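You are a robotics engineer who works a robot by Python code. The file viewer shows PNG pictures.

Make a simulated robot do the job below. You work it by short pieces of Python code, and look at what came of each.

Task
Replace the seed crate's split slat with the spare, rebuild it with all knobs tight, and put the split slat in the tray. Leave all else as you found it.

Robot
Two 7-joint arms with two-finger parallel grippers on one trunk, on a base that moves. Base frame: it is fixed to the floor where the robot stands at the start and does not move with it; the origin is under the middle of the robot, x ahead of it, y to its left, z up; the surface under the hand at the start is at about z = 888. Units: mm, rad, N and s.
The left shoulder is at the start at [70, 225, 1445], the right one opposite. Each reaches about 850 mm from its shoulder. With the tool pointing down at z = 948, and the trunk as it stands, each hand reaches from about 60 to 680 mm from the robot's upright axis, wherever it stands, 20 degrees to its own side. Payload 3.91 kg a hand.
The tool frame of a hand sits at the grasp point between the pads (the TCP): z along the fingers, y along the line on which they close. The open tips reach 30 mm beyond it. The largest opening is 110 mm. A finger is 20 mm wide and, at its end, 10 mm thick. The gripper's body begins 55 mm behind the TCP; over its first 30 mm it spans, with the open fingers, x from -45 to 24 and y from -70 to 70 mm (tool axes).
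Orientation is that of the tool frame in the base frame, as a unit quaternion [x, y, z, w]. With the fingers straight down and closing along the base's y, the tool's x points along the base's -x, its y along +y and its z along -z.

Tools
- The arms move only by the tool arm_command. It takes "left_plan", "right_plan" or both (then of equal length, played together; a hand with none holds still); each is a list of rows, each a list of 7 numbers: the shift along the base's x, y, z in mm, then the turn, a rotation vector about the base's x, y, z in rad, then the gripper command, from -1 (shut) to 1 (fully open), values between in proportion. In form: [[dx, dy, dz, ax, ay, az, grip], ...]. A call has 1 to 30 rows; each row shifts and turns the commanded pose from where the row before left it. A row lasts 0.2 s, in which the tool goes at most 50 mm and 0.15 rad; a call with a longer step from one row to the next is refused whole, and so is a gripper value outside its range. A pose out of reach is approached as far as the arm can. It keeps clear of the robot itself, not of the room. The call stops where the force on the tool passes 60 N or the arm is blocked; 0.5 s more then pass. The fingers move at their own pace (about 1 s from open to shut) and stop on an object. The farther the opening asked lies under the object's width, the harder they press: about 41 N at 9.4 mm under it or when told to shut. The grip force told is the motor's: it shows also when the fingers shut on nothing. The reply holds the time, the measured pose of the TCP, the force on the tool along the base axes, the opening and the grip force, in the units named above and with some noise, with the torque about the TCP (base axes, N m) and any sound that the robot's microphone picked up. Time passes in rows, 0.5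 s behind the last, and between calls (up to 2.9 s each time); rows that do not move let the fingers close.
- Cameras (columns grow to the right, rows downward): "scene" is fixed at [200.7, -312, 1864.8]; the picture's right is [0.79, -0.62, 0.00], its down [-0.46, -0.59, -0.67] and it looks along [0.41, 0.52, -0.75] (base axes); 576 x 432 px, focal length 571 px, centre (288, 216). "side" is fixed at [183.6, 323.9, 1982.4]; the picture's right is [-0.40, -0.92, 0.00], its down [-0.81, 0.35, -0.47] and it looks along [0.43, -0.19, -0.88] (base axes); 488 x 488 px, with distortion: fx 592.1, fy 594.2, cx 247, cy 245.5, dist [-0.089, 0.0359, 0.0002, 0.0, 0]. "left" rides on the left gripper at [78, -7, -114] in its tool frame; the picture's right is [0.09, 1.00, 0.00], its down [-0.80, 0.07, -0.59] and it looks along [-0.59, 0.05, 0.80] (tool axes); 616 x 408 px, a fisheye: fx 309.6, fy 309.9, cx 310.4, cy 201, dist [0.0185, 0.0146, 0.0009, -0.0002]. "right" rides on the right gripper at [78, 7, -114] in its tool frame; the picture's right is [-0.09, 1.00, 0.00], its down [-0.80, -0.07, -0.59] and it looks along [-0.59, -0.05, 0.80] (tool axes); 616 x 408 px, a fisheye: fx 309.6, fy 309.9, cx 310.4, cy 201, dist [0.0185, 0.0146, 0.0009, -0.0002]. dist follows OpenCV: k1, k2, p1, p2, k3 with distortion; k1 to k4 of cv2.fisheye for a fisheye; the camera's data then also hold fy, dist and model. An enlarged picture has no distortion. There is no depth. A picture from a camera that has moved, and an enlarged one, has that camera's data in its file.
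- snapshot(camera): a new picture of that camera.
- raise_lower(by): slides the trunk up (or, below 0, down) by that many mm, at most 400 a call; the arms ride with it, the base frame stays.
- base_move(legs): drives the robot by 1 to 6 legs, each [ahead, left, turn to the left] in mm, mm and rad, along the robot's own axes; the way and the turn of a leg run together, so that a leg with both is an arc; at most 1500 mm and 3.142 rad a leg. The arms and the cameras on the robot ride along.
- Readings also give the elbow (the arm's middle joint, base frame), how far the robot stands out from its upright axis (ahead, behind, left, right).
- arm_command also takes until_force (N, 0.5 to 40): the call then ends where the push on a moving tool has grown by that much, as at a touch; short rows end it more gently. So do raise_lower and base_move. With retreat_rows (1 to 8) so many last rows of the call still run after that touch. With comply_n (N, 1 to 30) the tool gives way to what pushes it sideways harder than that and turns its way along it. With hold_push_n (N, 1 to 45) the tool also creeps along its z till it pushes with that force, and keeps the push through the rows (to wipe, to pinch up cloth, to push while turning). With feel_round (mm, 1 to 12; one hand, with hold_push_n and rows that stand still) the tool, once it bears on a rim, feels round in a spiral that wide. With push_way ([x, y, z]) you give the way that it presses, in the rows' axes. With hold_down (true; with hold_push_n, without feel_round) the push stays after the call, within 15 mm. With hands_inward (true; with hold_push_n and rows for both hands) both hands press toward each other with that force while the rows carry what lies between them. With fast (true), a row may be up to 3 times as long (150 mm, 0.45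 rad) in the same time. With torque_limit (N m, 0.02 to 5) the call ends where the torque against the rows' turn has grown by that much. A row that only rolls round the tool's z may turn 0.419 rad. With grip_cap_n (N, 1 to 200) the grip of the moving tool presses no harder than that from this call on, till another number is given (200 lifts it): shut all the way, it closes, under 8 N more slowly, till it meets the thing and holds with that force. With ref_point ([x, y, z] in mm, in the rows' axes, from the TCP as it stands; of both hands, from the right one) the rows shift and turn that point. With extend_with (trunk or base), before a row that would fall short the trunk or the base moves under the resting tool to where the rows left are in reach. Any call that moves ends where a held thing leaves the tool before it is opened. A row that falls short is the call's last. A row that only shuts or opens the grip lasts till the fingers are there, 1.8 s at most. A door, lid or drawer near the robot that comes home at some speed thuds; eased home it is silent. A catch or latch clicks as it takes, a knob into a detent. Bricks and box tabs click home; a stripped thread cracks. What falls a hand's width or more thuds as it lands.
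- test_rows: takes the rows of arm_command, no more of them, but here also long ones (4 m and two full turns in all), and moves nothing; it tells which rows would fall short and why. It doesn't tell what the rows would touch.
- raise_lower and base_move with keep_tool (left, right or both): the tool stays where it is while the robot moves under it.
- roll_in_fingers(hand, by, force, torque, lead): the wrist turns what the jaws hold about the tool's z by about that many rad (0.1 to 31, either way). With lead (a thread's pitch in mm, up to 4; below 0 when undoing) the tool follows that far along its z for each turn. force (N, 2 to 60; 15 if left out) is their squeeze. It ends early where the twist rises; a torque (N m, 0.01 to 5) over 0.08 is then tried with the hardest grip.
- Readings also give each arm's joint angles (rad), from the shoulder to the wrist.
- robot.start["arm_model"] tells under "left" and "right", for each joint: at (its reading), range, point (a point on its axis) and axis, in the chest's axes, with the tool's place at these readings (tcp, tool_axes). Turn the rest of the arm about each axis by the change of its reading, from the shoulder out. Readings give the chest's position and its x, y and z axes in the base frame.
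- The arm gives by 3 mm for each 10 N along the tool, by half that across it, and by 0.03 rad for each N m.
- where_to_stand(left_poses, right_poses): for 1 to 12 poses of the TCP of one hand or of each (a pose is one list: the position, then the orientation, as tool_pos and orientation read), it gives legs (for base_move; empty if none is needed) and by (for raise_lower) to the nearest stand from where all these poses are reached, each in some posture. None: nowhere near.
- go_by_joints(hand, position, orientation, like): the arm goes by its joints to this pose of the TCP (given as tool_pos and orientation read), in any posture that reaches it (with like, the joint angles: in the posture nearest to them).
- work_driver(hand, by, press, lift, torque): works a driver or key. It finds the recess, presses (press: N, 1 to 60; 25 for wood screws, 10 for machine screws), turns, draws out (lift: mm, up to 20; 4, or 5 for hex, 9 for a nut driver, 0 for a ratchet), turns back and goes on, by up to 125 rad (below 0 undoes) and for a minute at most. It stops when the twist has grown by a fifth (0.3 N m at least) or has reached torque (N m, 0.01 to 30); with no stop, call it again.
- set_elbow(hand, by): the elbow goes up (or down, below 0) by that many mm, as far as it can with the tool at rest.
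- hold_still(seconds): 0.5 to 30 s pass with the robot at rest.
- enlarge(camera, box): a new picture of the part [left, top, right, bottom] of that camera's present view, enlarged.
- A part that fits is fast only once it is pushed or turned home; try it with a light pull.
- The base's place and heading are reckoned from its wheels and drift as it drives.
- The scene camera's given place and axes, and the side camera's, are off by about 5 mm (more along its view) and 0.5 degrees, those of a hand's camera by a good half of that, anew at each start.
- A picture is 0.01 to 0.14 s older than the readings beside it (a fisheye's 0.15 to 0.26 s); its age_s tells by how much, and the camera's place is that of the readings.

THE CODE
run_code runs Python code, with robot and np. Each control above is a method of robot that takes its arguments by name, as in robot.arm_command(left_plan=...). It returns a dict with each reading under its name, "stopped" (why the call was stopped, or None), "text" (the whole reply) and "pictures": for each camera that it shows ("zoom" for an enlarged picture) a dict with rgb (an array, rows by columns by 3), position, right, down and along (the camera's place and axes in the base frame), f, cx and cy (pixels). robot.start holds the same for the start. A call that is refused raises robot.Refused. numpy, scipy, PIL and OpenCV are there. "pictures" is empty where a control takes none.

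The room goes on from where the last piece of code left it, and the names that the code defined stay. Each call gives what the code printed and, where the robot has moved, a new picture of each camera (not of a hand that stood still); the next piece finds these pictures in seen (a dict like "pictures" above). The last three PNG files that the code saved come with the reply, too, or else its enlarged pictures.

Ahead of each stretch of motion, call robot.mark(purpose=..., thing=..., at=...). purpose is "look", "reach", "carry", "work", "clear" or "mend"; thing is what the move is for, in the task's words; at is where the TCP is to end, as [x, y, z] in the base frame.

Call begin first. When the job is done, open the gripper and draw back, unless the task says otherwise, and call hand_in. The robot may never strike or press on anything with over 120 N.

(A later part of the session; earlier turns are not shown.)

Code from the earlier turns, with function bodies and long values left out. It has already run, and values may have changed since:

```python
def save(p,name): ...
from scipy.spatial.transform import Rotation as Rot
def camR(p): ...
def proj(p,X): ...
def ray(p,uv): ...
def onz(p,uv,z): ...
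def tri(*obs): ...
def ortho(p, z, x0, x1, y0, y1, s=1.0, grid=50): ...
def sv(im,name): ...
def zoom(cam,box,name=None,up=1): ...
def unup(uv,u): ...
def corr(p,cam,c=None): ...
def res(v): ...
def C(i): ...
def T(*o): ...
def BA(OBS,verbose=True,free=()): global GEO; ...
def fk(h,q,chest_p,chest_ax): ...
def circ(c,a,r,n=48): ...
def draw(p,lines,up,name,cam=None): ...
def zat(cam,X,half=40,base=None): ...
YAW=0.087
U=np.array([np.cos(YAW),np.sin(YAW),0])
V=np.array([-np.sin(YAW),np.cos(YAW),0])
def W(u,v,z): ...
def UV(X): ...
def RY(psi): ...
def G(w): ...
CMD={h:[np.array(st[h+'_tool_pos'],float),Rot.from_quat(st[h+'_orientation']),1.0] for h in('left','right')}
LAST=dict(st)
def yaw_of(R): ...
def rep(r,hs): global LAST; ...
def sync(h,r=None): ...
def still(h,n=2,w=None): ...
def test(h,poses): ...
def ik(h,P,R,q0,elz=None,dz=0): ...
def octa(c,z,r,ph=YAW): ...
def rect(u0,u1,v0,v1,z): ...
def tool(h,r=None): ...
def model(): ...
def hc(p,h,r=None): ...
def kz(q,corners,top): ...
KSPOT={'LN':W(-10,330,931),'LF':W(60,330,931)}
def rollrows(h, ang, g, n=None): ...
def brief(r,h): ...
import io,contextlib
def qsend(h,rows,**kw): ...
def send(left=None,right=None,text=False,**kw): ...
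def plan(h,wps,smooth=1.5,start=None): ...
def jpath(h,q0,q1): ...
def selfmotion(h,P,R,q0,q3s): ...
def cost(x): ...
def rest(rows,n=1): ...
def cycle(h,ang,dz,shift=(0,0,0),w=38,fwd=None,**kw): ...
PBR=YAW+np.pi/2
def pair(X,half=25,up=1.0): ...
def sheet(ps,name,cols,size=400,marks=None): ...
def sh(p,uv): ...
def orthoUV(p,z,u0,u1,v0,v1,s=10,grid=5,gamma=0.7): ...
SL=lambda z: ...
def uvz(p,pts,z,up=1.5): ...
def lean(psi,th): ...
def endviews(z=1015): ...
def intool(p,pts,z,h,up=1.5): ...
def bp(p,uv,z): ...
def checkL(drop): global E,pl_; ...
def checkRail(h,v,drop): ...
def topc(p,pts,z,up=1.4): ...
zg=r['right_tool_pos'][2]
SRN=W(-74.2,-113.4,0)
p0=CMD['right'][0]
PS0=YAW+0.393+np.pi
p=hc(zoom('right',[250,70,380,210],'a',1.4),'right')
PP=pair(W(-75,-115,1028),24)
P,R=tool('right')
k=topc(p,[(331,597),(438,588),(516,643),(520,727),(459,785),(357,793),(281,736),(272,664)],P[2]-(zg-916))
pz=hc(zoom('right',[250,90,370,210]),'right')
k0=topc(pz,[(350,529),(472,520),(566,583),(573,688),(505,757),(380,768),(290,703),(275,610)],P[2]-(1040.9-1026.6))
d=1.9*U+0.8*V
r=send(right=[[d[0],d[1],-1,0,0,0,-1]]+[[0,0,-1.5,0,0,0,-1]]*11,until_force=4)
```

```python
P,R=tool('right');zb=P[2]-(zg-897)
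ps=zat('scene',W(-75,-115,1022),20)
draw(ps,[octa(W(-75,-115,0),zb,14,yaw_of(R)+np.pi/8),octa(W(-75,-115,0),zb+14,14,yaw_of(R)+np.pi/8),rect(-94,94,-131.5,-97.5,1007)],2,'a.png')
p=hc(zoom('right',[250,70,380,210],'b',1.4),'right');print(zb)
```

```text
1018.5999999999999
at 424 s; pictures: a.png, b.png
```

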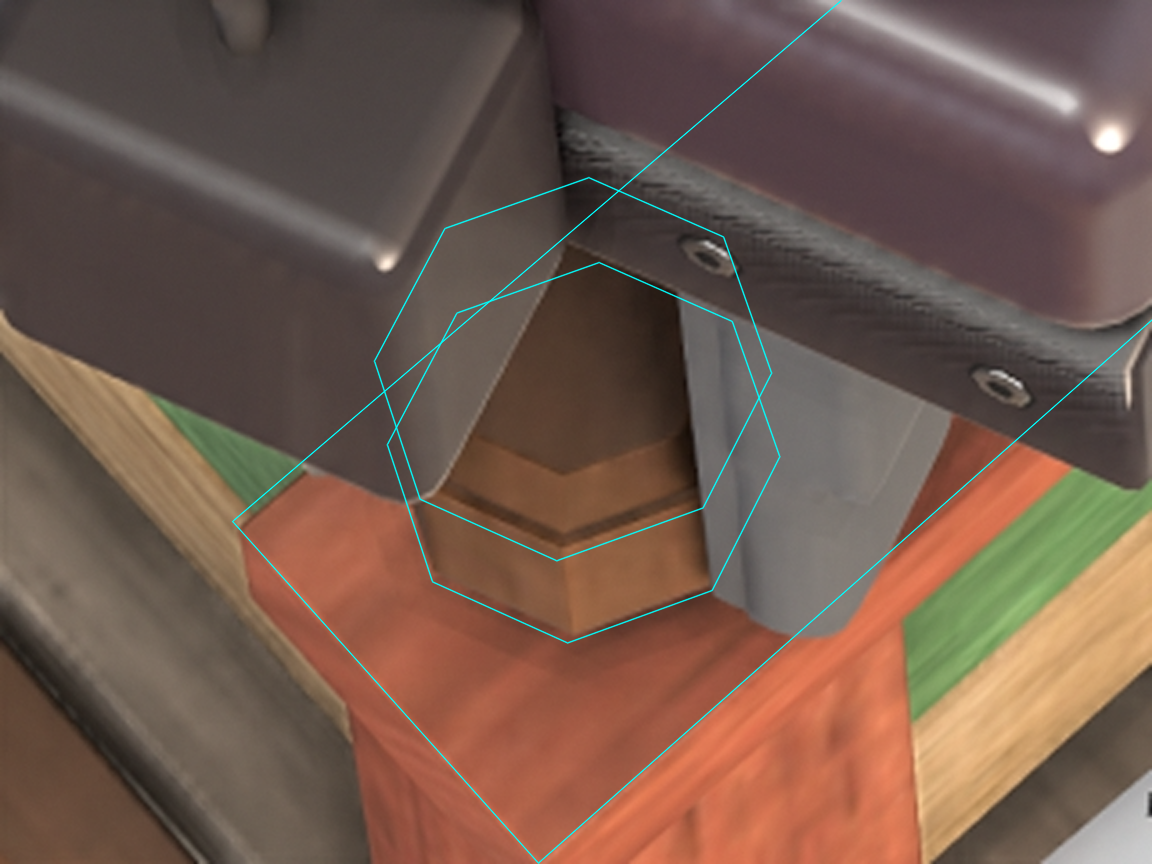

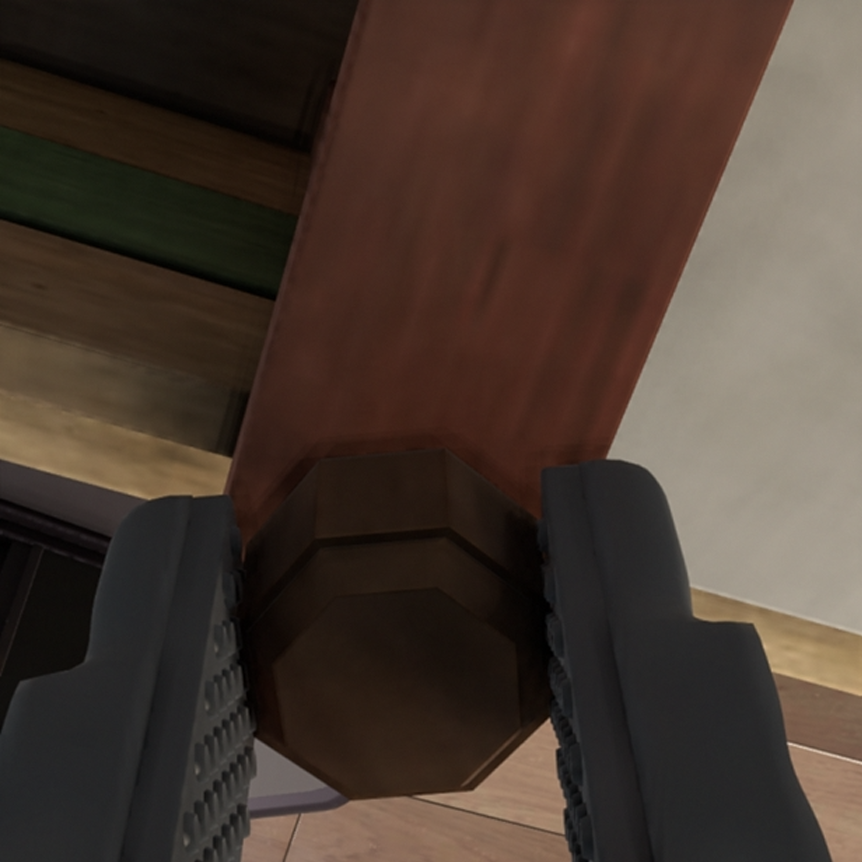

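```python
r=send(right=[[0,0,0,0,0,0,-1]]*3,hold_push_n=6,feel_round=2.5,text=True)
p=hc(zoom('right',[250,70,380,210],'b',1.4),'right')
```

```text
right pos [ 378.8    4.6 1046.4] uv [ -72.4 -113.  1046.4] err [-0.1 -0.4 -7.4] yaw -2.661 rerr [-0.002  0.001  0.001] F [0.2, 1.0, -0.8] T [0.03, 0.0, -0.03] w 26.0 40.7 q [1.719, 0.075, -2.19, 1.778, -0.948, 0.023, -0.386] elb [367.7, -232.4, 1479.1]
clock 428.3 stopped stopped in row 3 (right hand): it sank and bears again, or is held from two sides; the commanded pose is now the measured one
clock: 428.3
left_tool_pos: [468.7, 457.9, 956.6]
left_orientation: [-0.044, 0.999, 0.002, -0.001]
left_contact_force: [-0.5, 0.0, 0.0]
left_mean force: [0.08, 0.08, 0.15]
left_ft_torque: [-0.01, -0.02, 0.01]
left_grip_width: 39.6
left_gripper_force: 0.0
left_joint angles: [1.262, 1.035, -1.901, 1.208, -0.956, 0.045, 1.876]
left_elbow: [231.0, 474.7, 1387.1]
right_tool_pos: [378.8, 4.6, 1046.4]
right_orientation: [0.971, 0.238, -0.001, 0.001]
right_contact_force: [0.2, 1.0, -0.8]
right_mean force: [-0.29, -0.06, 4.14]
right_ft_torque: [0.03, 0.0, -0.03]
right_grip_width: 26.0
right_gripper_force: 40.7
right_joint angles: [1.719, 0.075, -2.19, 1.778, -0.948, 0.023, -0.386]
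right_elbow: [367.7, -232.4, 1479.1]
right joints allow a turn about the tool's z of: [3.665, -2.793]
the right tool went since the first touch: [-0.9, -1.9, -9.0]
trunk travel left (down, up): [-941.0, -1.0]
robot x, y, heading: [2.1, 0.7, -0.003]
stands out: [515.0, 265.0, 546.0, 297.0]
chest position: [6.0, 4.3, 1446.8]
chest axes: [[1.0, 0.0001, -0.0044], [-0.0001, 1.0, -0.0023], [0.0044, 0.0023, 1.0]]
stopped in row 3 (right hand): it sank and bears again, or is held from two sides; the commanded pose is now the measured one
at 428 s; pictures: scene, right, side, b.png
```

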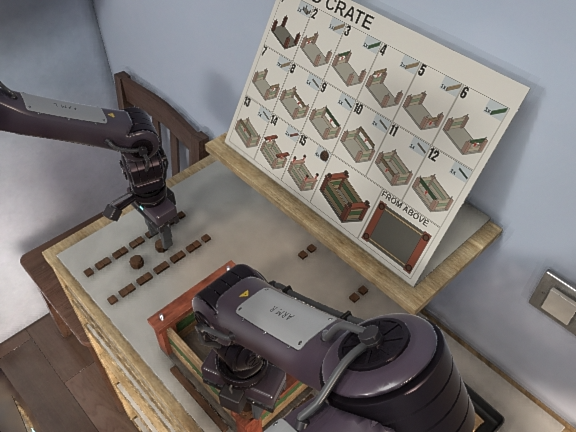

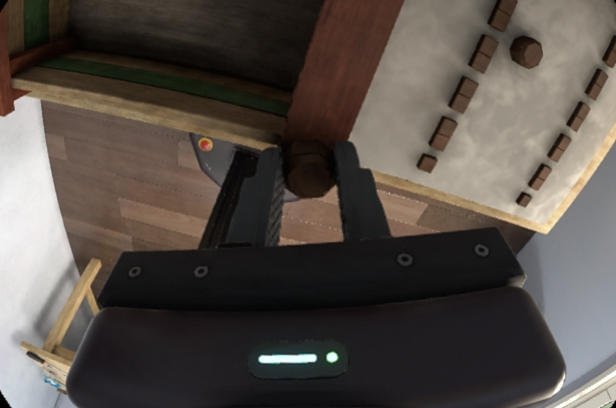

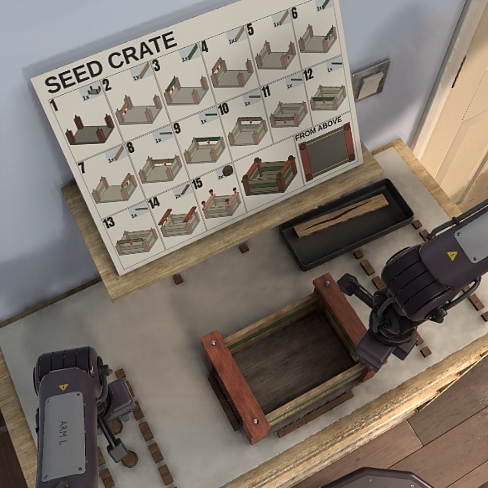

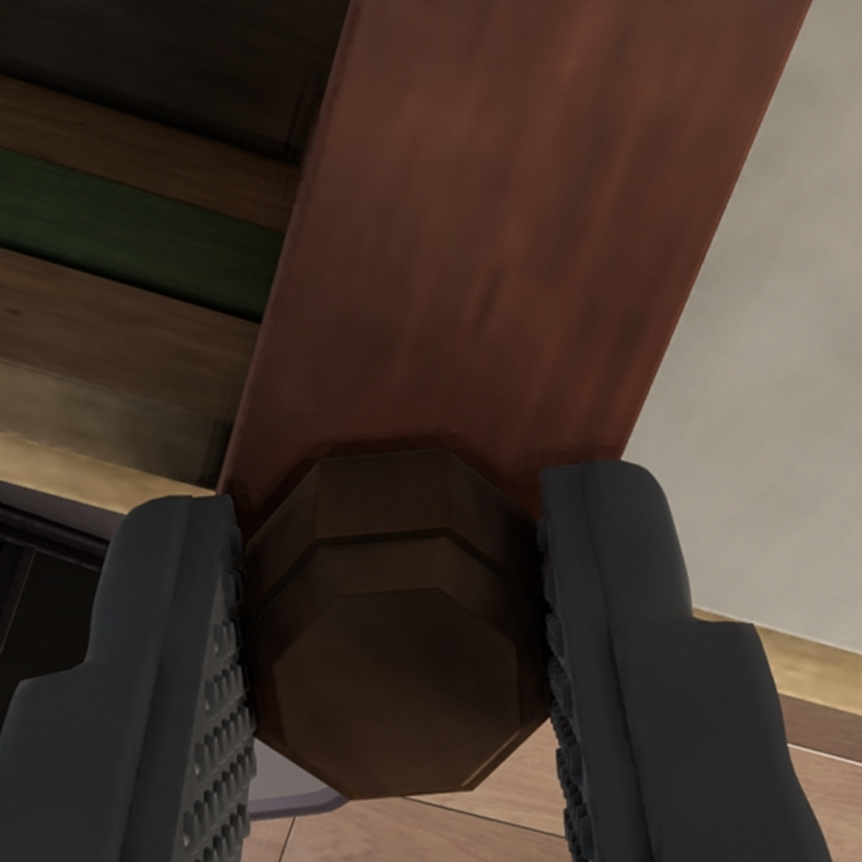

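```python
def arc(h,axis_pt,ang,dz=0,g=-1):
    n=int(np.ceil(abs(ang)/0.148));p=CMD[h][0].copy();rows=[]
    for i in range(n):
        Rz=Rot.from_rotvec([0,0,ang/n]);c=np.array([axis_pt[0],axis_pt[1],p[2]]);q=c+Rz.apply(p-c)+[0,0,dz/n]
        rows.append([float(x) for x in[*(q-p),0,0,ang/n,g]]);p=q
    return rows
P,R=tool('right');ax=P+R.apply([-2.4,0,0]);print(UV(ax))
robot.mark(purpose='work',thing='near right knob',at=[ax[0],ax[1],1042])
r=send(right=arc('right',ax,-np.pi),hold_push_n=4,torque_limit=0.15,text=True)
p=hc(zoom('right',[250,70,380,210],'b',1.4),'right')
```

```text
[ -74.6 -114.  1046.4]
right pos [ 374.7    1.1 1044.2] uv [ -76.8 -116.2 1044.2] err [ 0.2 -1.3 -2.2] yaw 0.483 rerr [-0.    -0.     0.002] F [0.7, -0.2, 4.3] T [0.03, -0.03, 0.02] w 26.0 41.3 q [1.288, 0.255, -1.709, 1.712, -1.396, -0.304, 2.536] elb [352.8, -282.5, 1360.9]
clock 433.1 stopped None
clock: 433.1
left_tool_pos: [468.6, 457.6, 956.8]
left_orientation: [-0.044, 0.999, 0.002, -0.001]
left_contact_force: [-0.4, -0.1, 0.2]
left_ft_torque: [0.02, 0.03, 0.02]
left_grip_width: 39.6
left_gripper_force: 0.0
left_joint angles: [1.26, 1.035, -1.901, 1.206, -0.956, 0.045, 1.876]
left_elbow: [228.3, 474.2, 1387.7]
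right_tool_pos: [374.7, 1.1, 1044.2]
right_orientation: [-0.239, 0.971, 0.001, 0.001]
right_contact_force: [0.7, -0.2, 4.3]
right_ft_torque: [0.03, -0.03, 0.02]
right_grip_width: 26.0
right_gripper_force: 41.3
right_joint angles: [1.288, 0.255, -1.709, 1.712, -1.396, -0.304, 2.536]
right_elbow: [352.8, -282.5, 1360.9]
right joints allow a turn about the tool's z of: [0.524, -5.934]
trunk travel left (down, up): [-941.0, -1.0]
robot x, y, heading: [2.1, 0.7, -0.003]
stands out: [515.0, 265.0, 545.0, 338.0]
chest position: [5.6, 3.7, 1447.0]
chest axes: [[1.0, 0.0, -0.0041], [0.0, 1.0, -0.0019], [0.0041, 0.0019, 1.0]]
at 433 s; pictures: scene, right, side, b.png
```

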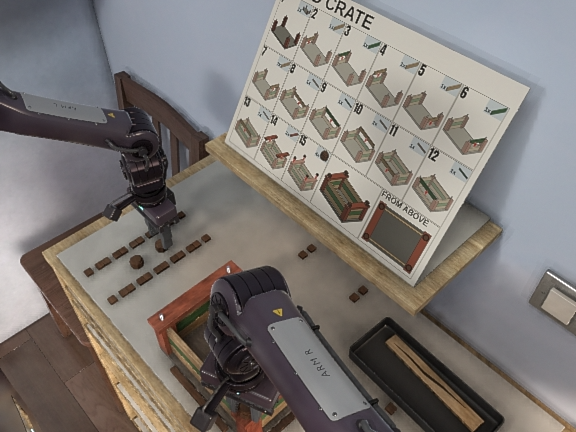

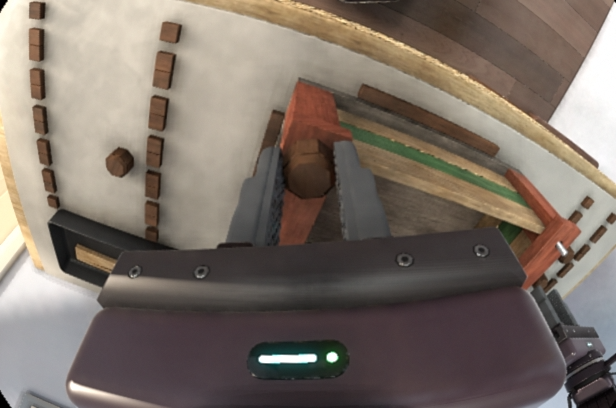

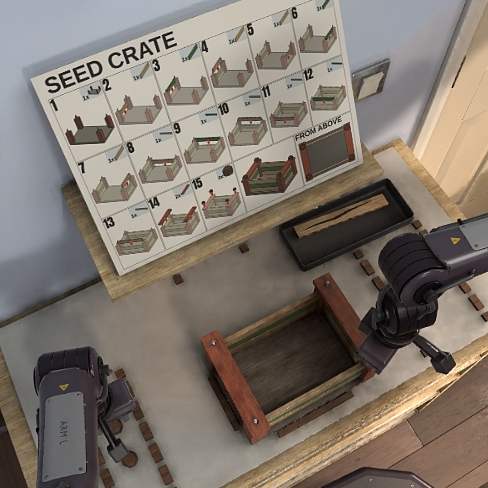

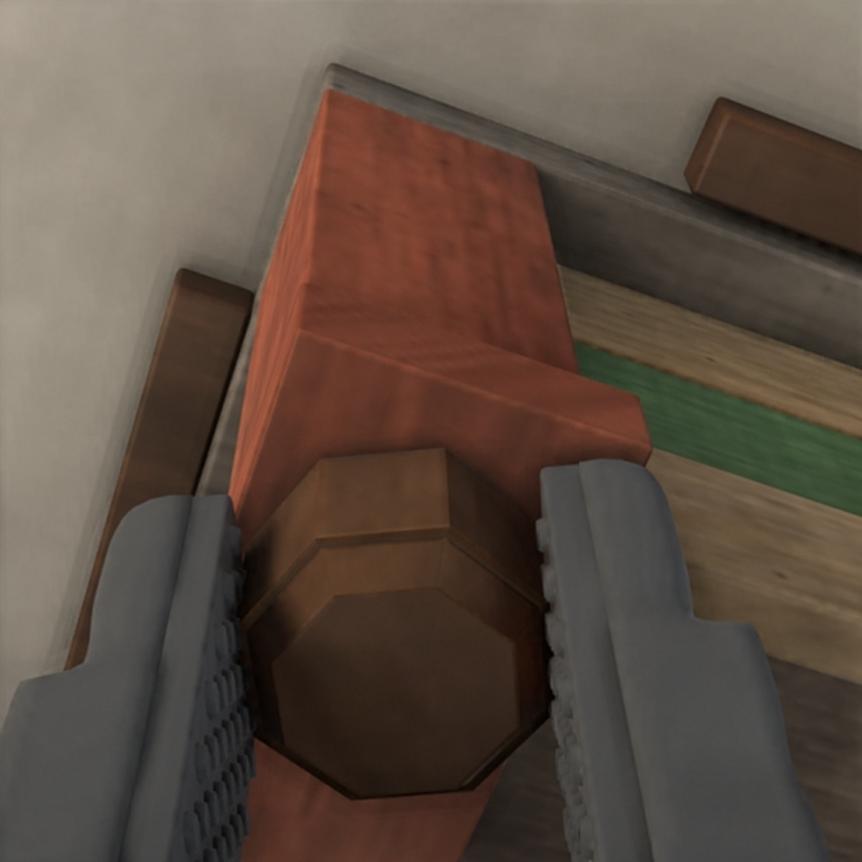

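```python
def regrip(h,ang,P,w=38):
    d=np.array(P)-CMD[h][0]
    R=CMD[h][1];tilt=(RY(yaw_of(R))*R.inv()).as_rotvec()
    rows=[[0,0,0,0,0,0,G(w)],[*d.tolist(),*tilt.tolist(),G(w)]]
    R2=Rot.from_rotvec(tilt)*R;sv_=CMD[h][1];CMD[h][1]=R2;rr=rollrows(h,ang,G(w));CMD[h][1]=sv_
    rows+=rr+[[0,0,0,0,0,0,G(w)],[0,0,0,0,0,0,-1]]
    with contextlib.redirect_stdout(io.StringIO()): r=send(**{h:rows})
    if r['stopped']: print(r['text'])
    return r
AX=W(-74.4,-113.6,0);tot=np.pi;z=1045.0
for i in range(3):
    r=regrip('right',np.pi,AX+[0,0,z]);brief(r,'right')
    if r['stopped']: break
    kw=dict(hold_push_n=3) if i==0 else {}
    r=qsend('right',rollrows('right',-np.pi,-1),torque_limit=0.12,**kw);z-=0.63
    if r['stopped']: print(r['text']);break
    tot+=np.pi
print(tot)
p=hc(zoom('right',[250,70,380,210],'b',1.4),'right')
```

```text
yaw -2.66 [ -75.6 -111.5 1046.4] F [0.2, -2.7, 4.9] T [0.0, 0.04, 0.05] w 26.0 t 438.0 None
 yaw 0.48 [ -75.5 -111.5 1044.8] F [-1.5, -1.0, 1.6] T [0.0, -0.05, 0.05] w 26.0 t 440.4 None
 yaw -2.66 [ -72.9 -112.5 1043.1] F [-0.4, 1.0, 2.5] T [0.01, 0.02, 0.0] w 26.0 t 444.2 None
 yaw 0.48 [ -75.  -113.9 1042.3] F [-4.1, 1.2, -0.2] T [0.04, 0.0, 0.03] w 26.0 t 446.4 None
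 yaw -2.66 [ -73.3 -114.  1041.8] F [-0.4, -0.5, 0.1] T [-0.01, 0.0, 0.0] w 26.1 t 450.3 None
 yaw 0.48 [ -73.2 -115.1 1042.1] F [-2.0, 0.6, -0.4] T [0.03, -0.05, 0.03] w 26.0 t 452.6 None
12.566370614359172
at 453 s; pictures: scene, right, side, b.png
```

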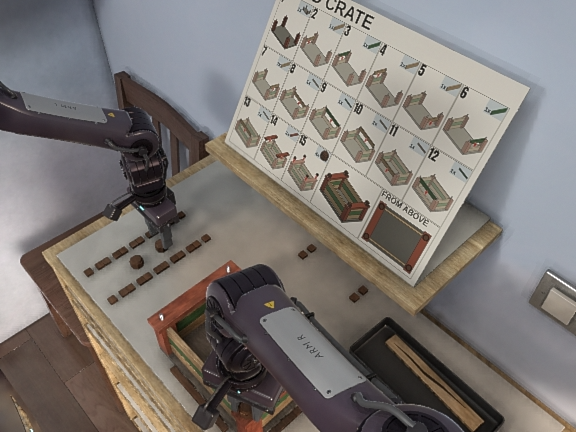

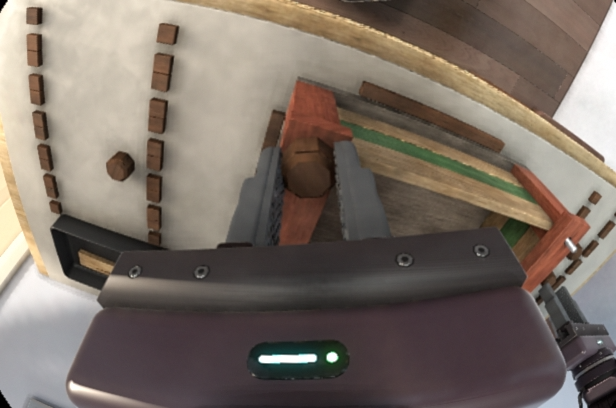

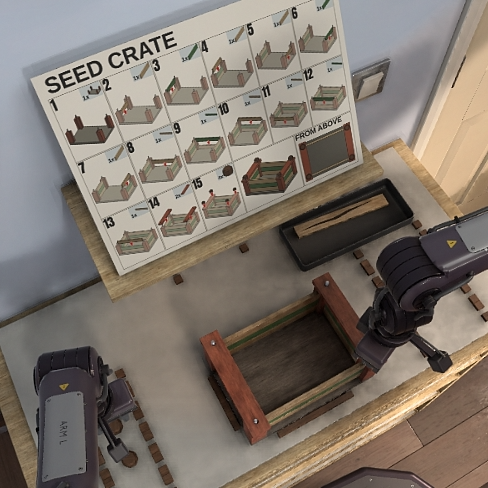

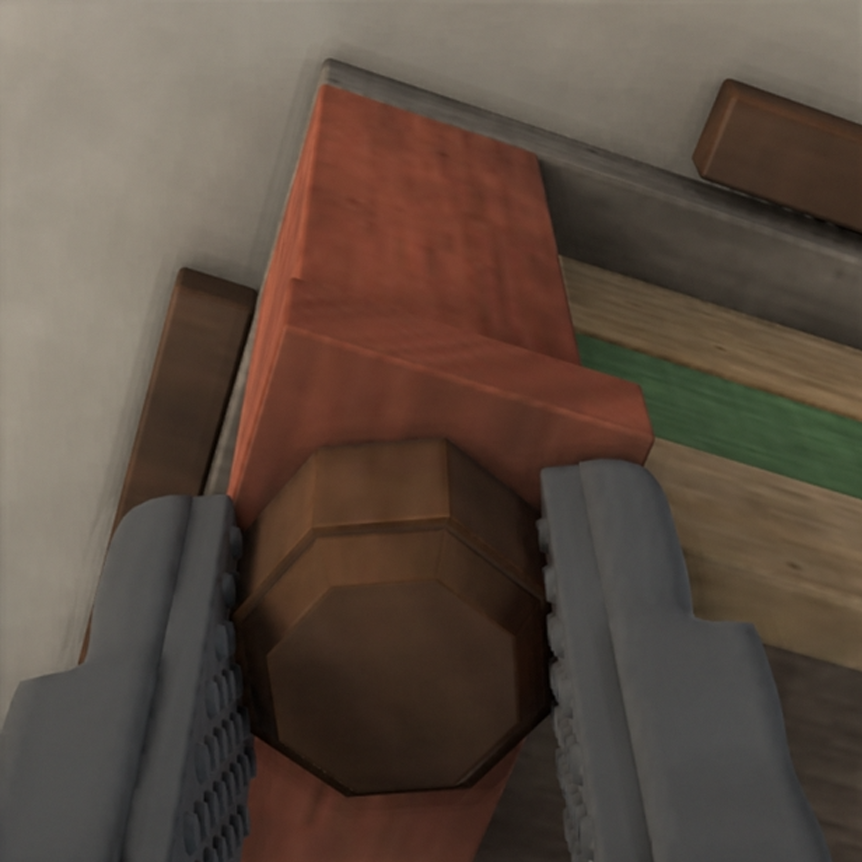

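```python
z+=0.8
for i in range(4):
    r=regrip('right',np.pi,AX+[0,0,z]);brief(r,'right')
    if r['stopped']: break
    y0=yaw_of(tool('right')[1])
    r=qsend('right',rollrows('right',-np.pi,-1,n=(9 if i==0 else 17)),torque_limit=0.12);z-=0.63
    if r['stopped']:
        tot+=(y0-yaw_of(tool('right')[1]))%(2*np.pi);print(r['stopped']);break
    tot+=np.pi
print(tot)
p=hc(zoom('right',[250,70,380,210],'b',1.4),'right')
```

```text
yaw -2.66 [ -74.5 -114.2 1043.2] F [-0.9, -0.8, -0.6] T [0.02, -0.01, 0.01] w 26.1 t 456.5 None
 yaw 0.48 [ -75.  -114.2 1042.7] F [-3.2, -0.7, -0.3] T [0.26, 0.05, 0.02] w 26.0 t 458.7 None
 yaw -2.66 [ -73.  -114.2 1042.7] F [1.1, 1.3, 0.5] T [-0.03, -0.01, -0.02] w 26.0 t 462.7 None
 yaw 0.51 [ -74.1 -114.9 1041.8] F [-3.8, 0.3, 0.5] T [0.13, -0.12, -0.1] w 26.0 t 466.8 stopped in row 17 (right hand): the torque grew by the amount asked; the commanded pose is now the measured one
stopped in row 17 (right hand): the torque grew by the amount asked; the commanded pose is now the measured one
18.81850598075902
at 467 s; pictures: scene, side, b.png
```

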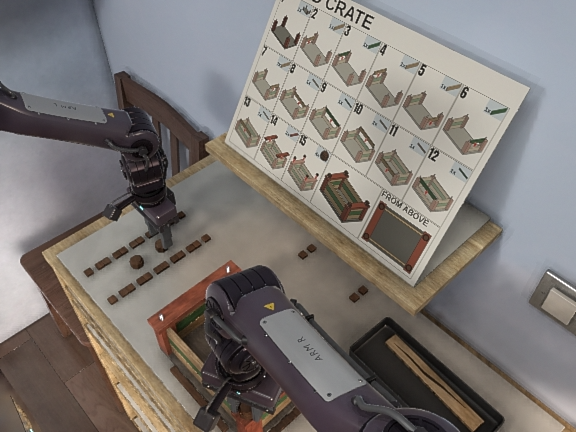

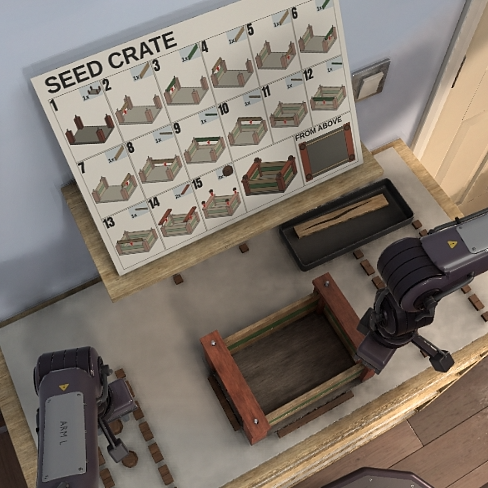

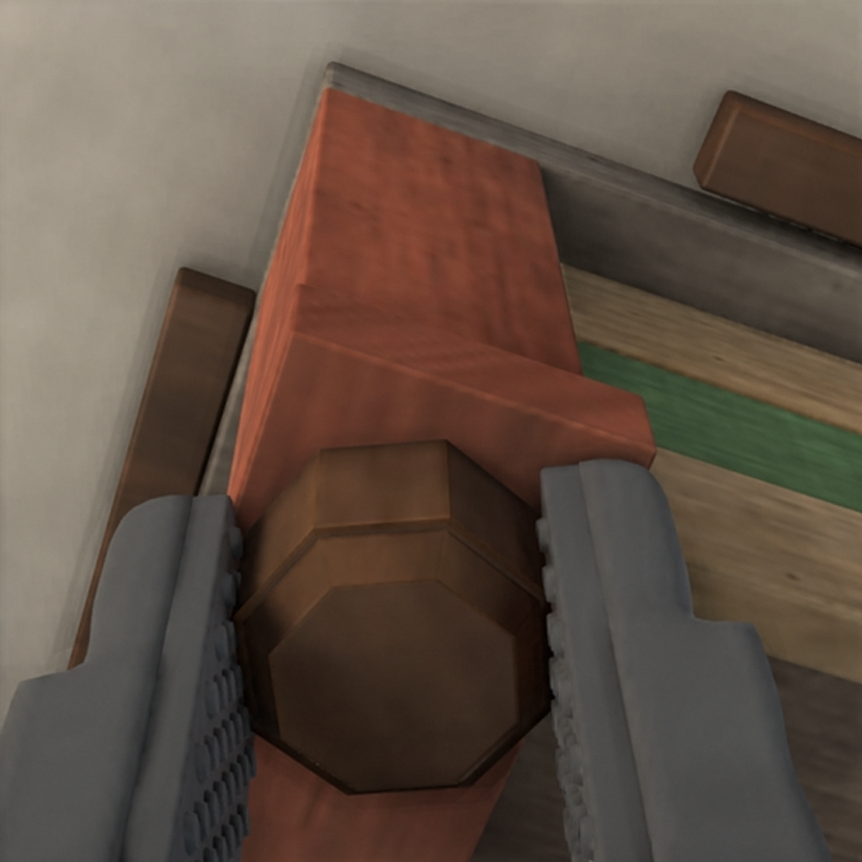

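```python
def tighten(h,target=0.30,maxang=0.5,first=0.1):
    done=0;step=first
    while done<maxang:
        r=qsend(h,rollrows(h,-step,-1,n=2));done+=step;tz=r[h+'_ft_torque'][2]
        if r['stopped'] or tz>=target-0.02: break
        step=float(np.clip((target-tz)/0.9,0.04,0.15))
    print('turned',done);return r
r=tighten('right',0.30,0.42)
```

```text
yaw 0.44 [ -73.9 -114.9 1042. ] F [-0.5, 1.3, 0.1] T [0.07, -0.04, 0.17] w 26.0 t 467.4 None
 yaw 0.29 [ -74.8 -114.4 1043.2] F [-0.3, 2.0, -0.2] T [0.05, -0.02, 0.33] w 26.0 t 468.3 None
turned 0.2444444444444444
at 468 s; pictures: scene, right, side
```

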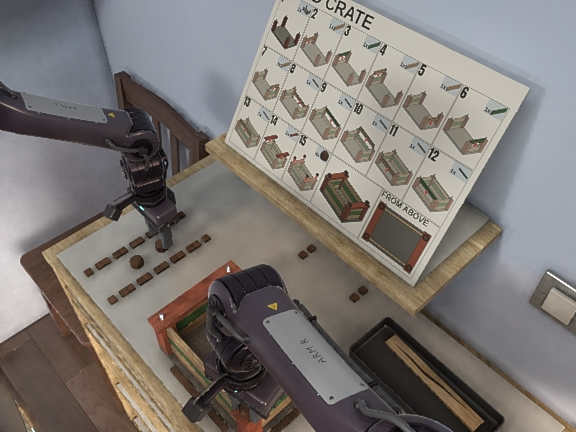

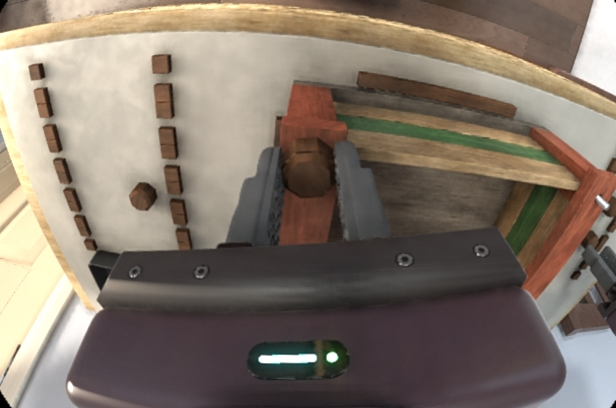

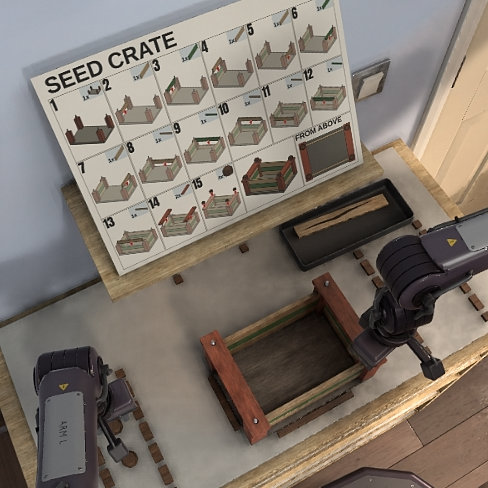

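```python
r=qsend('right',rollrows('right',-0.09,-1,n=2));print([l for l in r['text'].split('\n') if 'sound' in l or 'heard' in l or 'crack' in l])
FINAL={'RN':(yaw_of(tool('right')[1]),r['right_ft_torque'][2])}
robot.mark(purpose='clear',thing='near right knob',at=(AX+[0,0,1070]).tolist())
r=qsend('right',still('right',1,40))
KG=KSPOT['RF'].copy();KG[2]=932.5
robot.mark(purpose='reach',thing='far right knob',at=KG.tolist())
p0=CMD['right'][0]
r=send(right=rest(plan('right',[(p0+[0,0,28],None,40,20),(W(-10,-205,1064),0.9,40,42),(KG+[0,0,60],PBR,40,42),(KG+[0,0,8],PBR,40,20)]),1))
p=hc(zoom('right',[250,90,370,210],'a',1.4),'right')
PP=pair(W(-75,-115,1015),24);sheet(list(PP),'b.png',2,430)
```

```text
yaw 0.20 [ -73.9 -114.1 1041.1] F [-0.6, 0.9, -0.3] T [0.17, -0.04, 0.38] w 26.0 t 469.0 None
[]
 yaw 0.19 [ -74.4 -116.1 1043. ] F [0.1, -0.2, 0.1] T [-0.03, -0.02, 0.01] w 39.8 t 470.0 None
right pos [ 509.2 -154.5  941.7] uv [  43.7 -282.9  941.7] err [ 0.8 -0.3  1.2] yaw 1.668 rerr [-0.     0.006  0.011] F [0.0, 0.0, 0.0] T [0.0, -0.02, -0.05] w 39.8 0.1 q [1.433, 0.353, -2.227, 1.26, -0.86, 0.075, 0.883] elb [352.2, -312.8, 1393.0]
clock 473.8 stopped None
at 474 s; pictures: scene, right, side, a.png, b.png
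```

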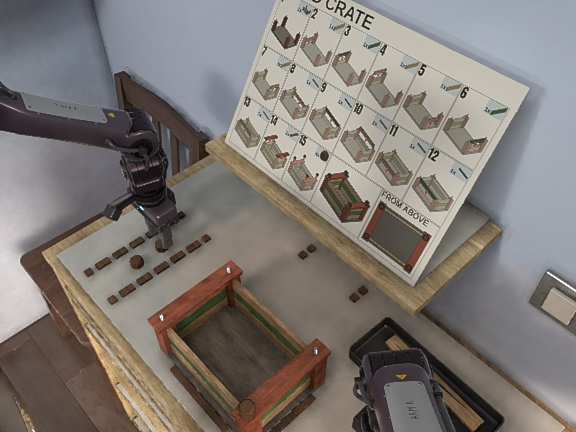

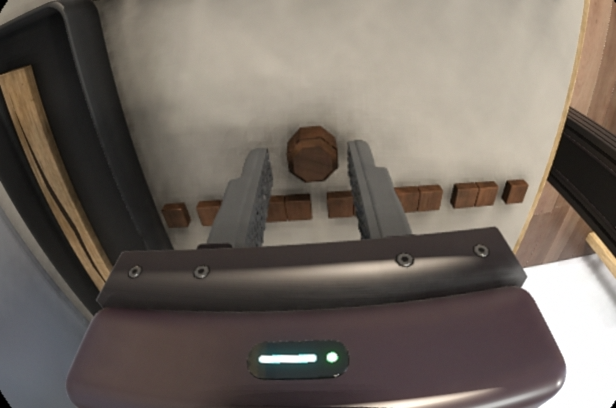

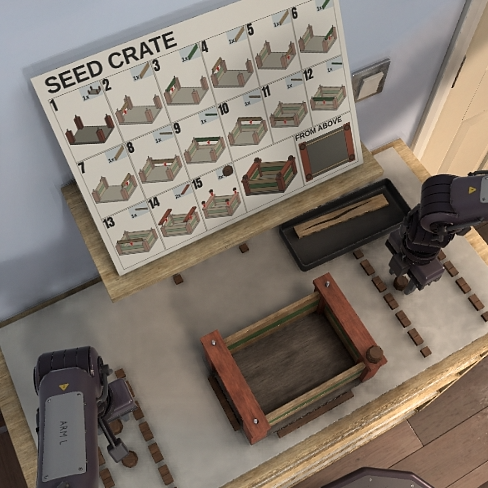

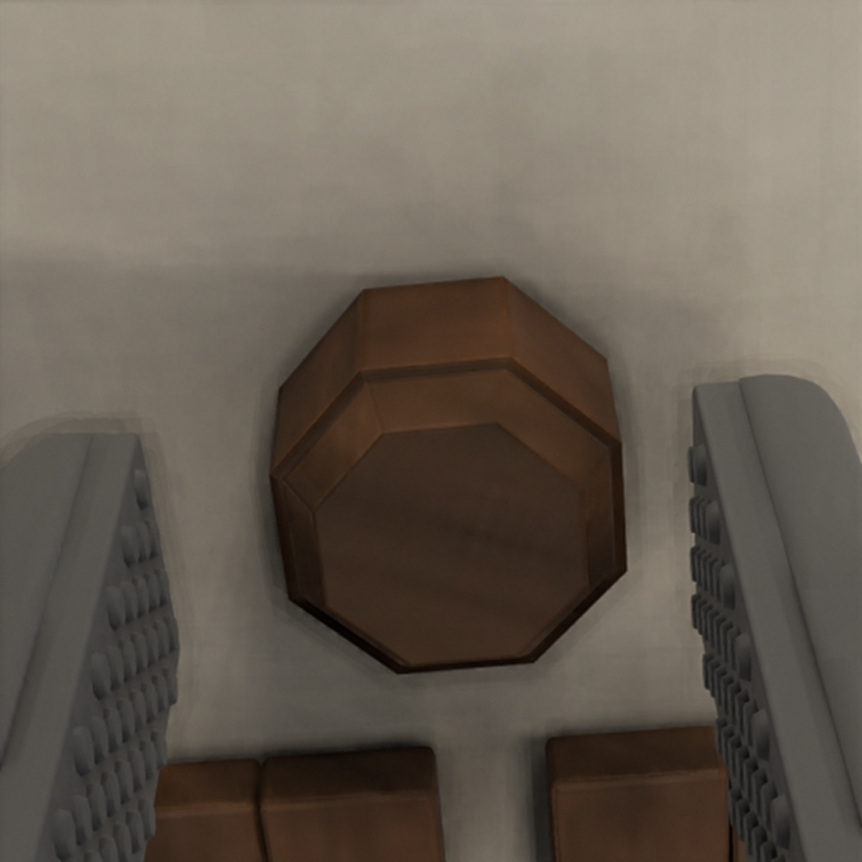

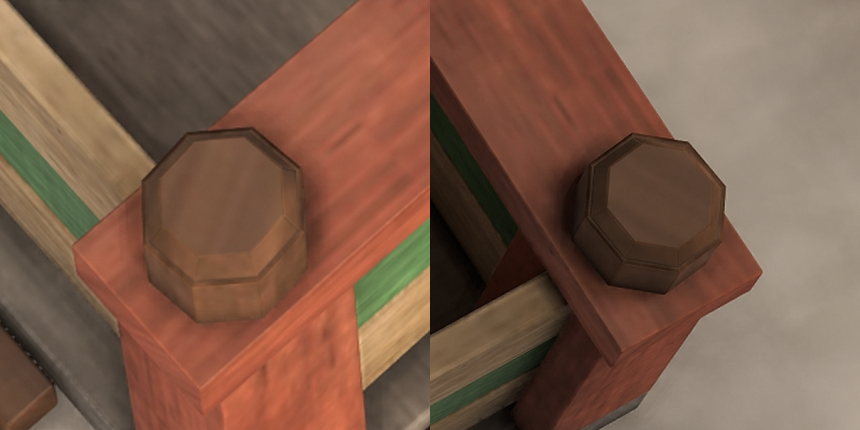

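```python
P,R=tool('right')
k=topc(p,[(384,433),(499,422),(583,490),(589,585),(516,657),(405,665),(323,607),(314,512)],916);print(UV(k),R.inv().apply(k-P))
d=(k-R.apply([-0.8,0,0]))-P;d[2]=0;d=d*0.7;print(d)
r=send(right=[[d[0],d[1],-5,0,0,-0.005,G(40)],[0,0,-3.5,0,0,0,G(40)],[0,0,0,0,0,0,-1],[0,0,0,0,0,0,-1]])
zg=r['right_tool_pos'][2]
SRF=W(75.6,-113.5,0);PS0=YAW+1.9635
robot.mark(purpose='carry',thing='far right knob',at=(SRF+[0,0,1047]).tolist())
p0=CMD['right'][0]
r=send(right=rest(plan('right',[(p0+[0,0,40],None,0,28),(W(55,-195,1067),1.85,0,42),(SRF+[0,0,1068],PS0,0,30),(SRF+[0,0,zg+126],PS0,0,7)]),2))
p=hc(zoom('right',[250,70,380,210],'a',1.4),'right')
PP=pair(W(75,-115,1028),24);sheet(list(PP),'b.png',2,430)
```

```text
[  41.6 -283.2  916. ] [ 0.27683367  1.9106447  25.71112645]
[-1.35927946 -0.88547105  0.        ]
right pos [ 508.3 -154.7  934. ] uv [  42.8 -283.   934. ] err [1.3 0.4 2. ] yaw 1.668 rerr [-0.002  0.007  0.016] F [-0.1, 0.6, 0.6] T [-0.03, -0.02, 0.03] w 25.8 41.4 q [1.412, 0.344, -2.229, 1.239, -0.85, 0.072, 0.876] elb [349.1, -312.2, 1389.4]
clock 475.3 stopped None
right pos [ 527.9   18.6 1060.3] uv [  77.4 -112.  1060.3] err [1.6 1.6 0.3] yaw 2.062 rerr [-0.001  0.005  0.012] F [0.5, 0.6, -0.3] T [0.02, -0.01, -0.01] w 25.8 41.2 q [1.623, -0.04, -2.131, 1.145, -1.068, 0.269, 0.749] elb [368.3, -194.1, 1452.7]
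clock 477.8 stopped None
at 478 s; pictures: scene, right, side, a.png, b.png
```

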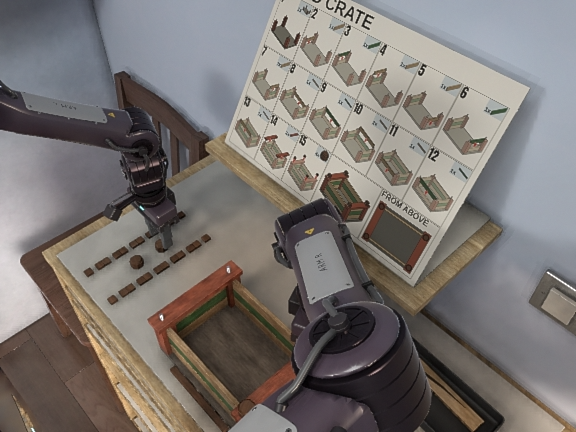

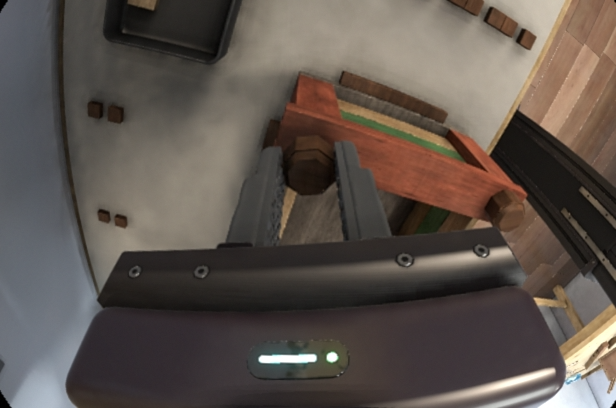

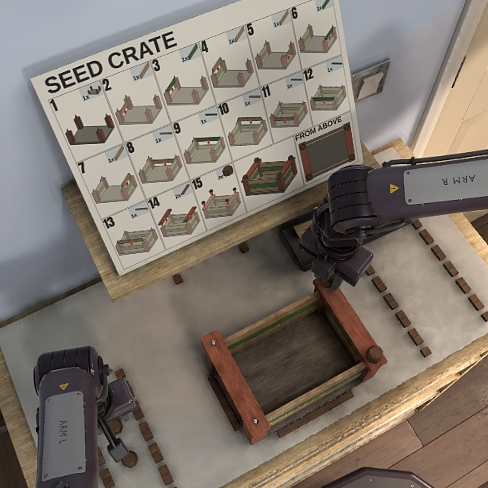

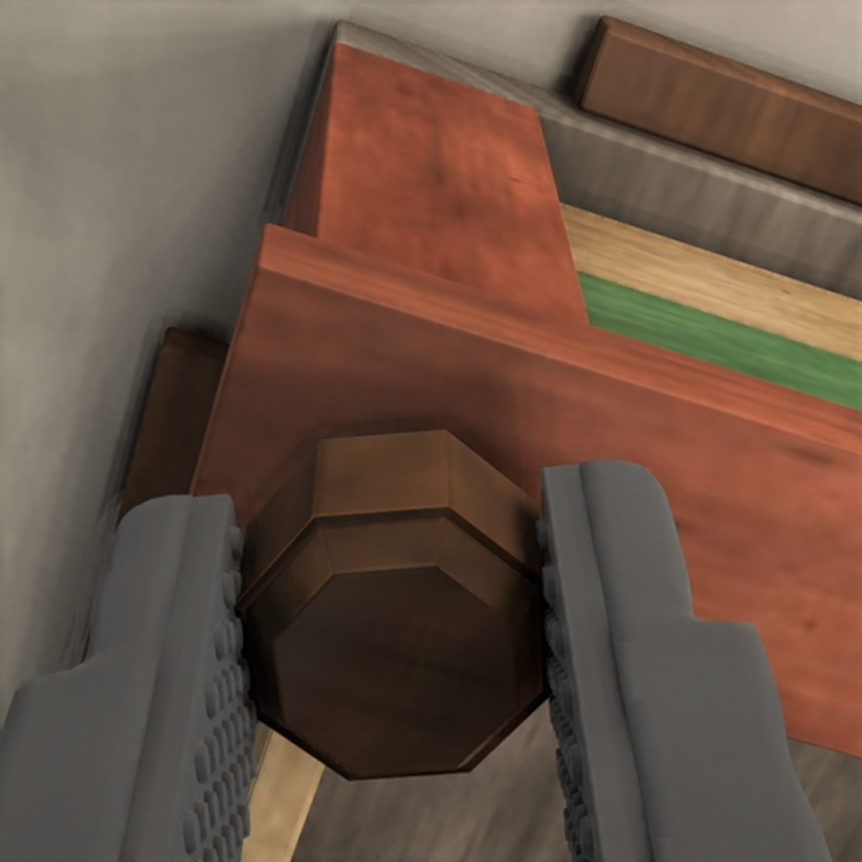

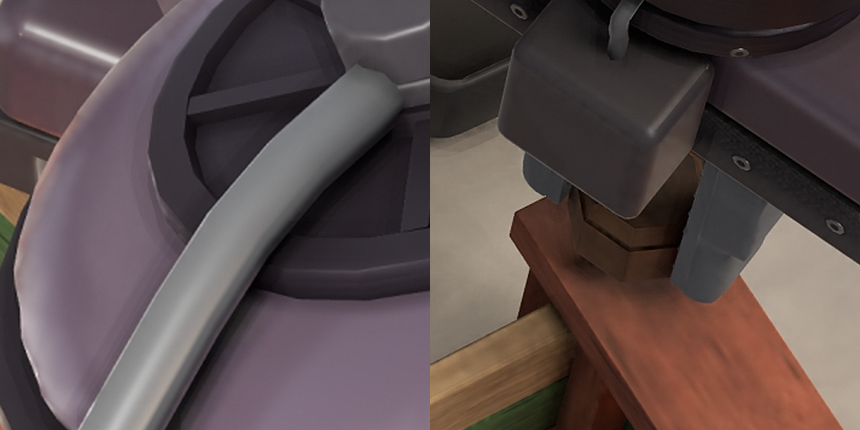

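```python
P,R=tool('right');zb=P[2]-(zg-897)
k=topc(p,[(333,573),(438,566),(516,620),(520,705),(458,764),(356,772),(281,714),(272,641)],zb+19)
print('knob',UV(k),'in tool',R.inv().apply(k-P))
print('rail corner/edges',uvz(p,[(258,264),(860,452),(193,490),(800,742)],1007,1.4))
print('post bottom corners',uvz(p,[(336,41),(538,110)],909,1.4))
ps=zat('side',W(75,-115,1022),22)
draw(ps,[octa(W(75,-115,0),zb,14,yaw_of(R)+np.pi/8),rect(-94,94,-132,-98,1007)],2,'a.png');
```

```text
knob [  76.5 -110.  1042.3] in tool [-2.15971998 -0.11754347 18.00261378]
rail corner/edges [[95.6, -127.9], [33.2, -127.6], [95.8, -103.5], [23.8, -93.8]]
post bottom corners [[89.7, -126.5], [59.7, -126.3]]
at 478 s; pictures: a.png
```

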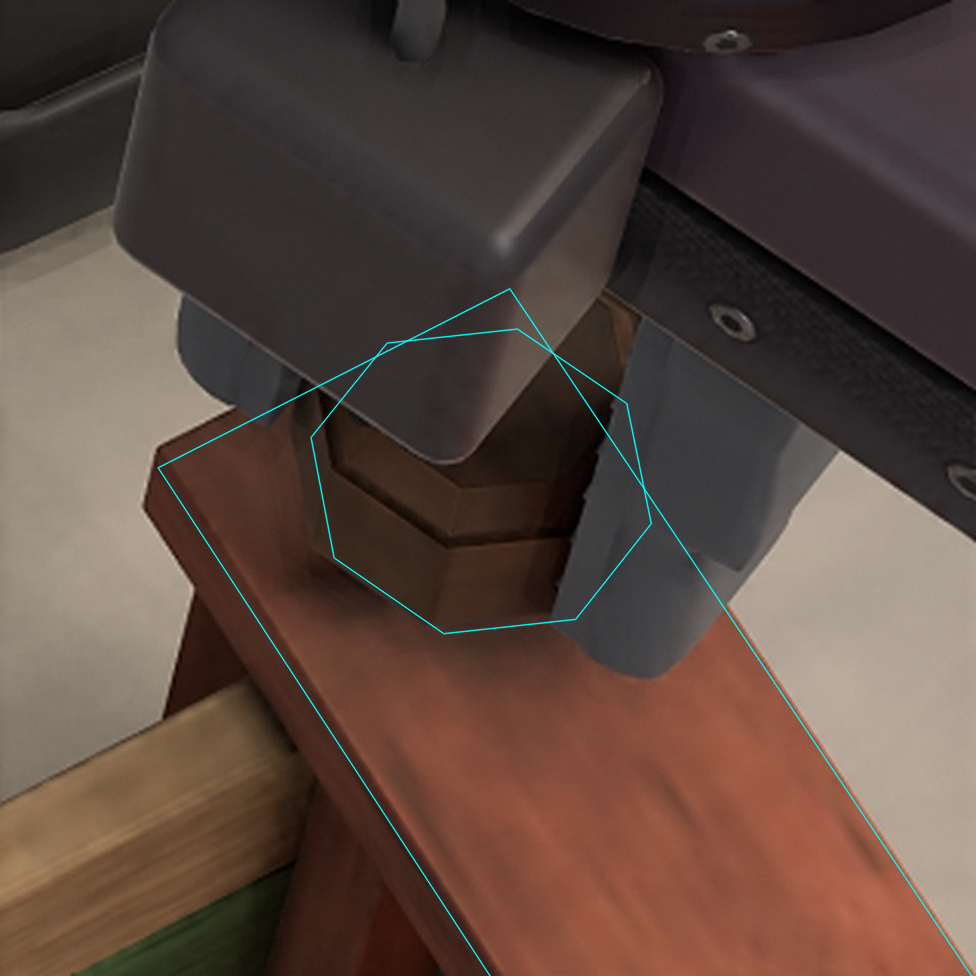

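```python
def seat(h,d,zg):
    r=send(**{h:[[d[0],d[1],-1,0,0,0,-1]]+[[0,0,-1.5,0,0,0,-1]]*11},until_force=4)
    zb=r[h+'_tool_pos'][2]-(zg-897);print('knob bottom',zb)
    if zb>1014.5:
        r=send(**{h:[[0,0,0,0,0,0,-1]]*3},hold_push_n=6,feel_round=2.5) if False else None
        with contextlib.redirect_stdout(io.StringIO()): r=send(**{h:[[0,0,0,0,0,0,-1]]*3},hold_push_n=6,feel_round=2.5)
        brief(r,h);print([l for l in r['text'].split('\n') if 'first touch' in l]);zb=r[h+'_tool_pos'][2]-(zg-897);print('knob bottom',zb)
    return zb
zb=seat('right',-0.6*U-0.8*V,zg)
```

```text
right pos [ 527.7   15.7 1056. ] uv [  76.9 -114.9 1056. ] err [ 2.  -0.4  0. ] yaw 2.062 rerr [-0.001  0.005  0.012] F [-0.8, 0.3, 0.2] T [0.04, -0.02, 0.02] w 25.8 40.9 q [1.614, -0.037, -2.133, 1.145, -1.063, 0.26, 0.745] elb [371.6, -198.5, 1446.9]
clock 479.6 stopped stopped in row 7 (right hand): the force on the tool changed by as much as was asked; the commanded pose now lies on the row's line, as far along as the tool got
knob bottom 1019.0
 yaw 2.07 [  73.5 -113.4 1046.5] F [-0.9, -4.8, 7.0] T [-0.07, -0.12, -0.03] w 25.8 t 497.3 None
['the right tool went since the first touch: [-2.0, 0.9, -0.4]']
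knob bottom 1009.5
at 497 s; pictures: scene, right, side
```

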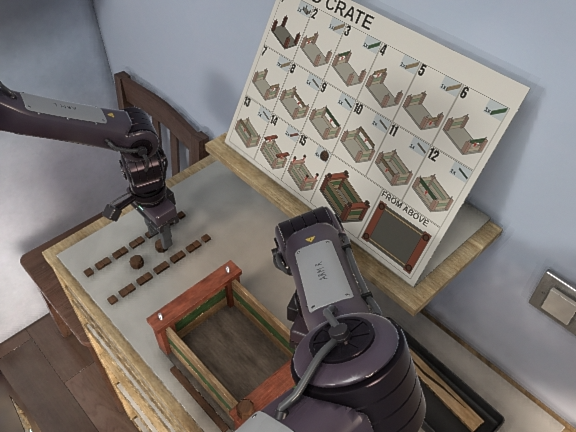

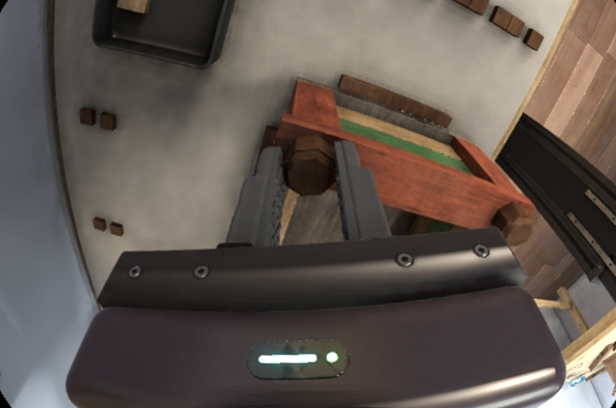

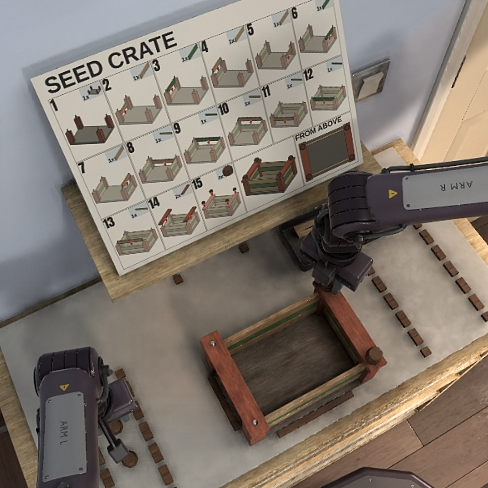

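```python
P,R=tool('right');ax=P+R.apply([-1.4,0,0])+[0,-0.6,0];print(UV(ax))
robot.mark(purpose='work',thing='far right knob',at=[ax[0],ax[1],1042])
r=qsend('right',arc('right',ax,-2.356),hold_push_n=4,torque_limit=0.15)
P,R=tool('right');ax2=P+R.apply([-1.4,0,0]);print(UV(ax2),r['right_joint angles'])
p=hc(zoom('right',[250,70,380,210],'a',1.4),'right')
```

```text
[  72.9 -112.7 1046.5]
 yaw -0.28 [  73.  -112.3 1046.3] F [1.3, -0.2, 1.5] T [0.0, 0.0, 0.0] w 25.8 t 500.9 None
[  74.3 -112.8 1046.3] [1.29, 0.035, -1.576, 0.991, -1.398, -0.227, 2.793]
at 501 s; pictures: scene, right, side, a.png
```

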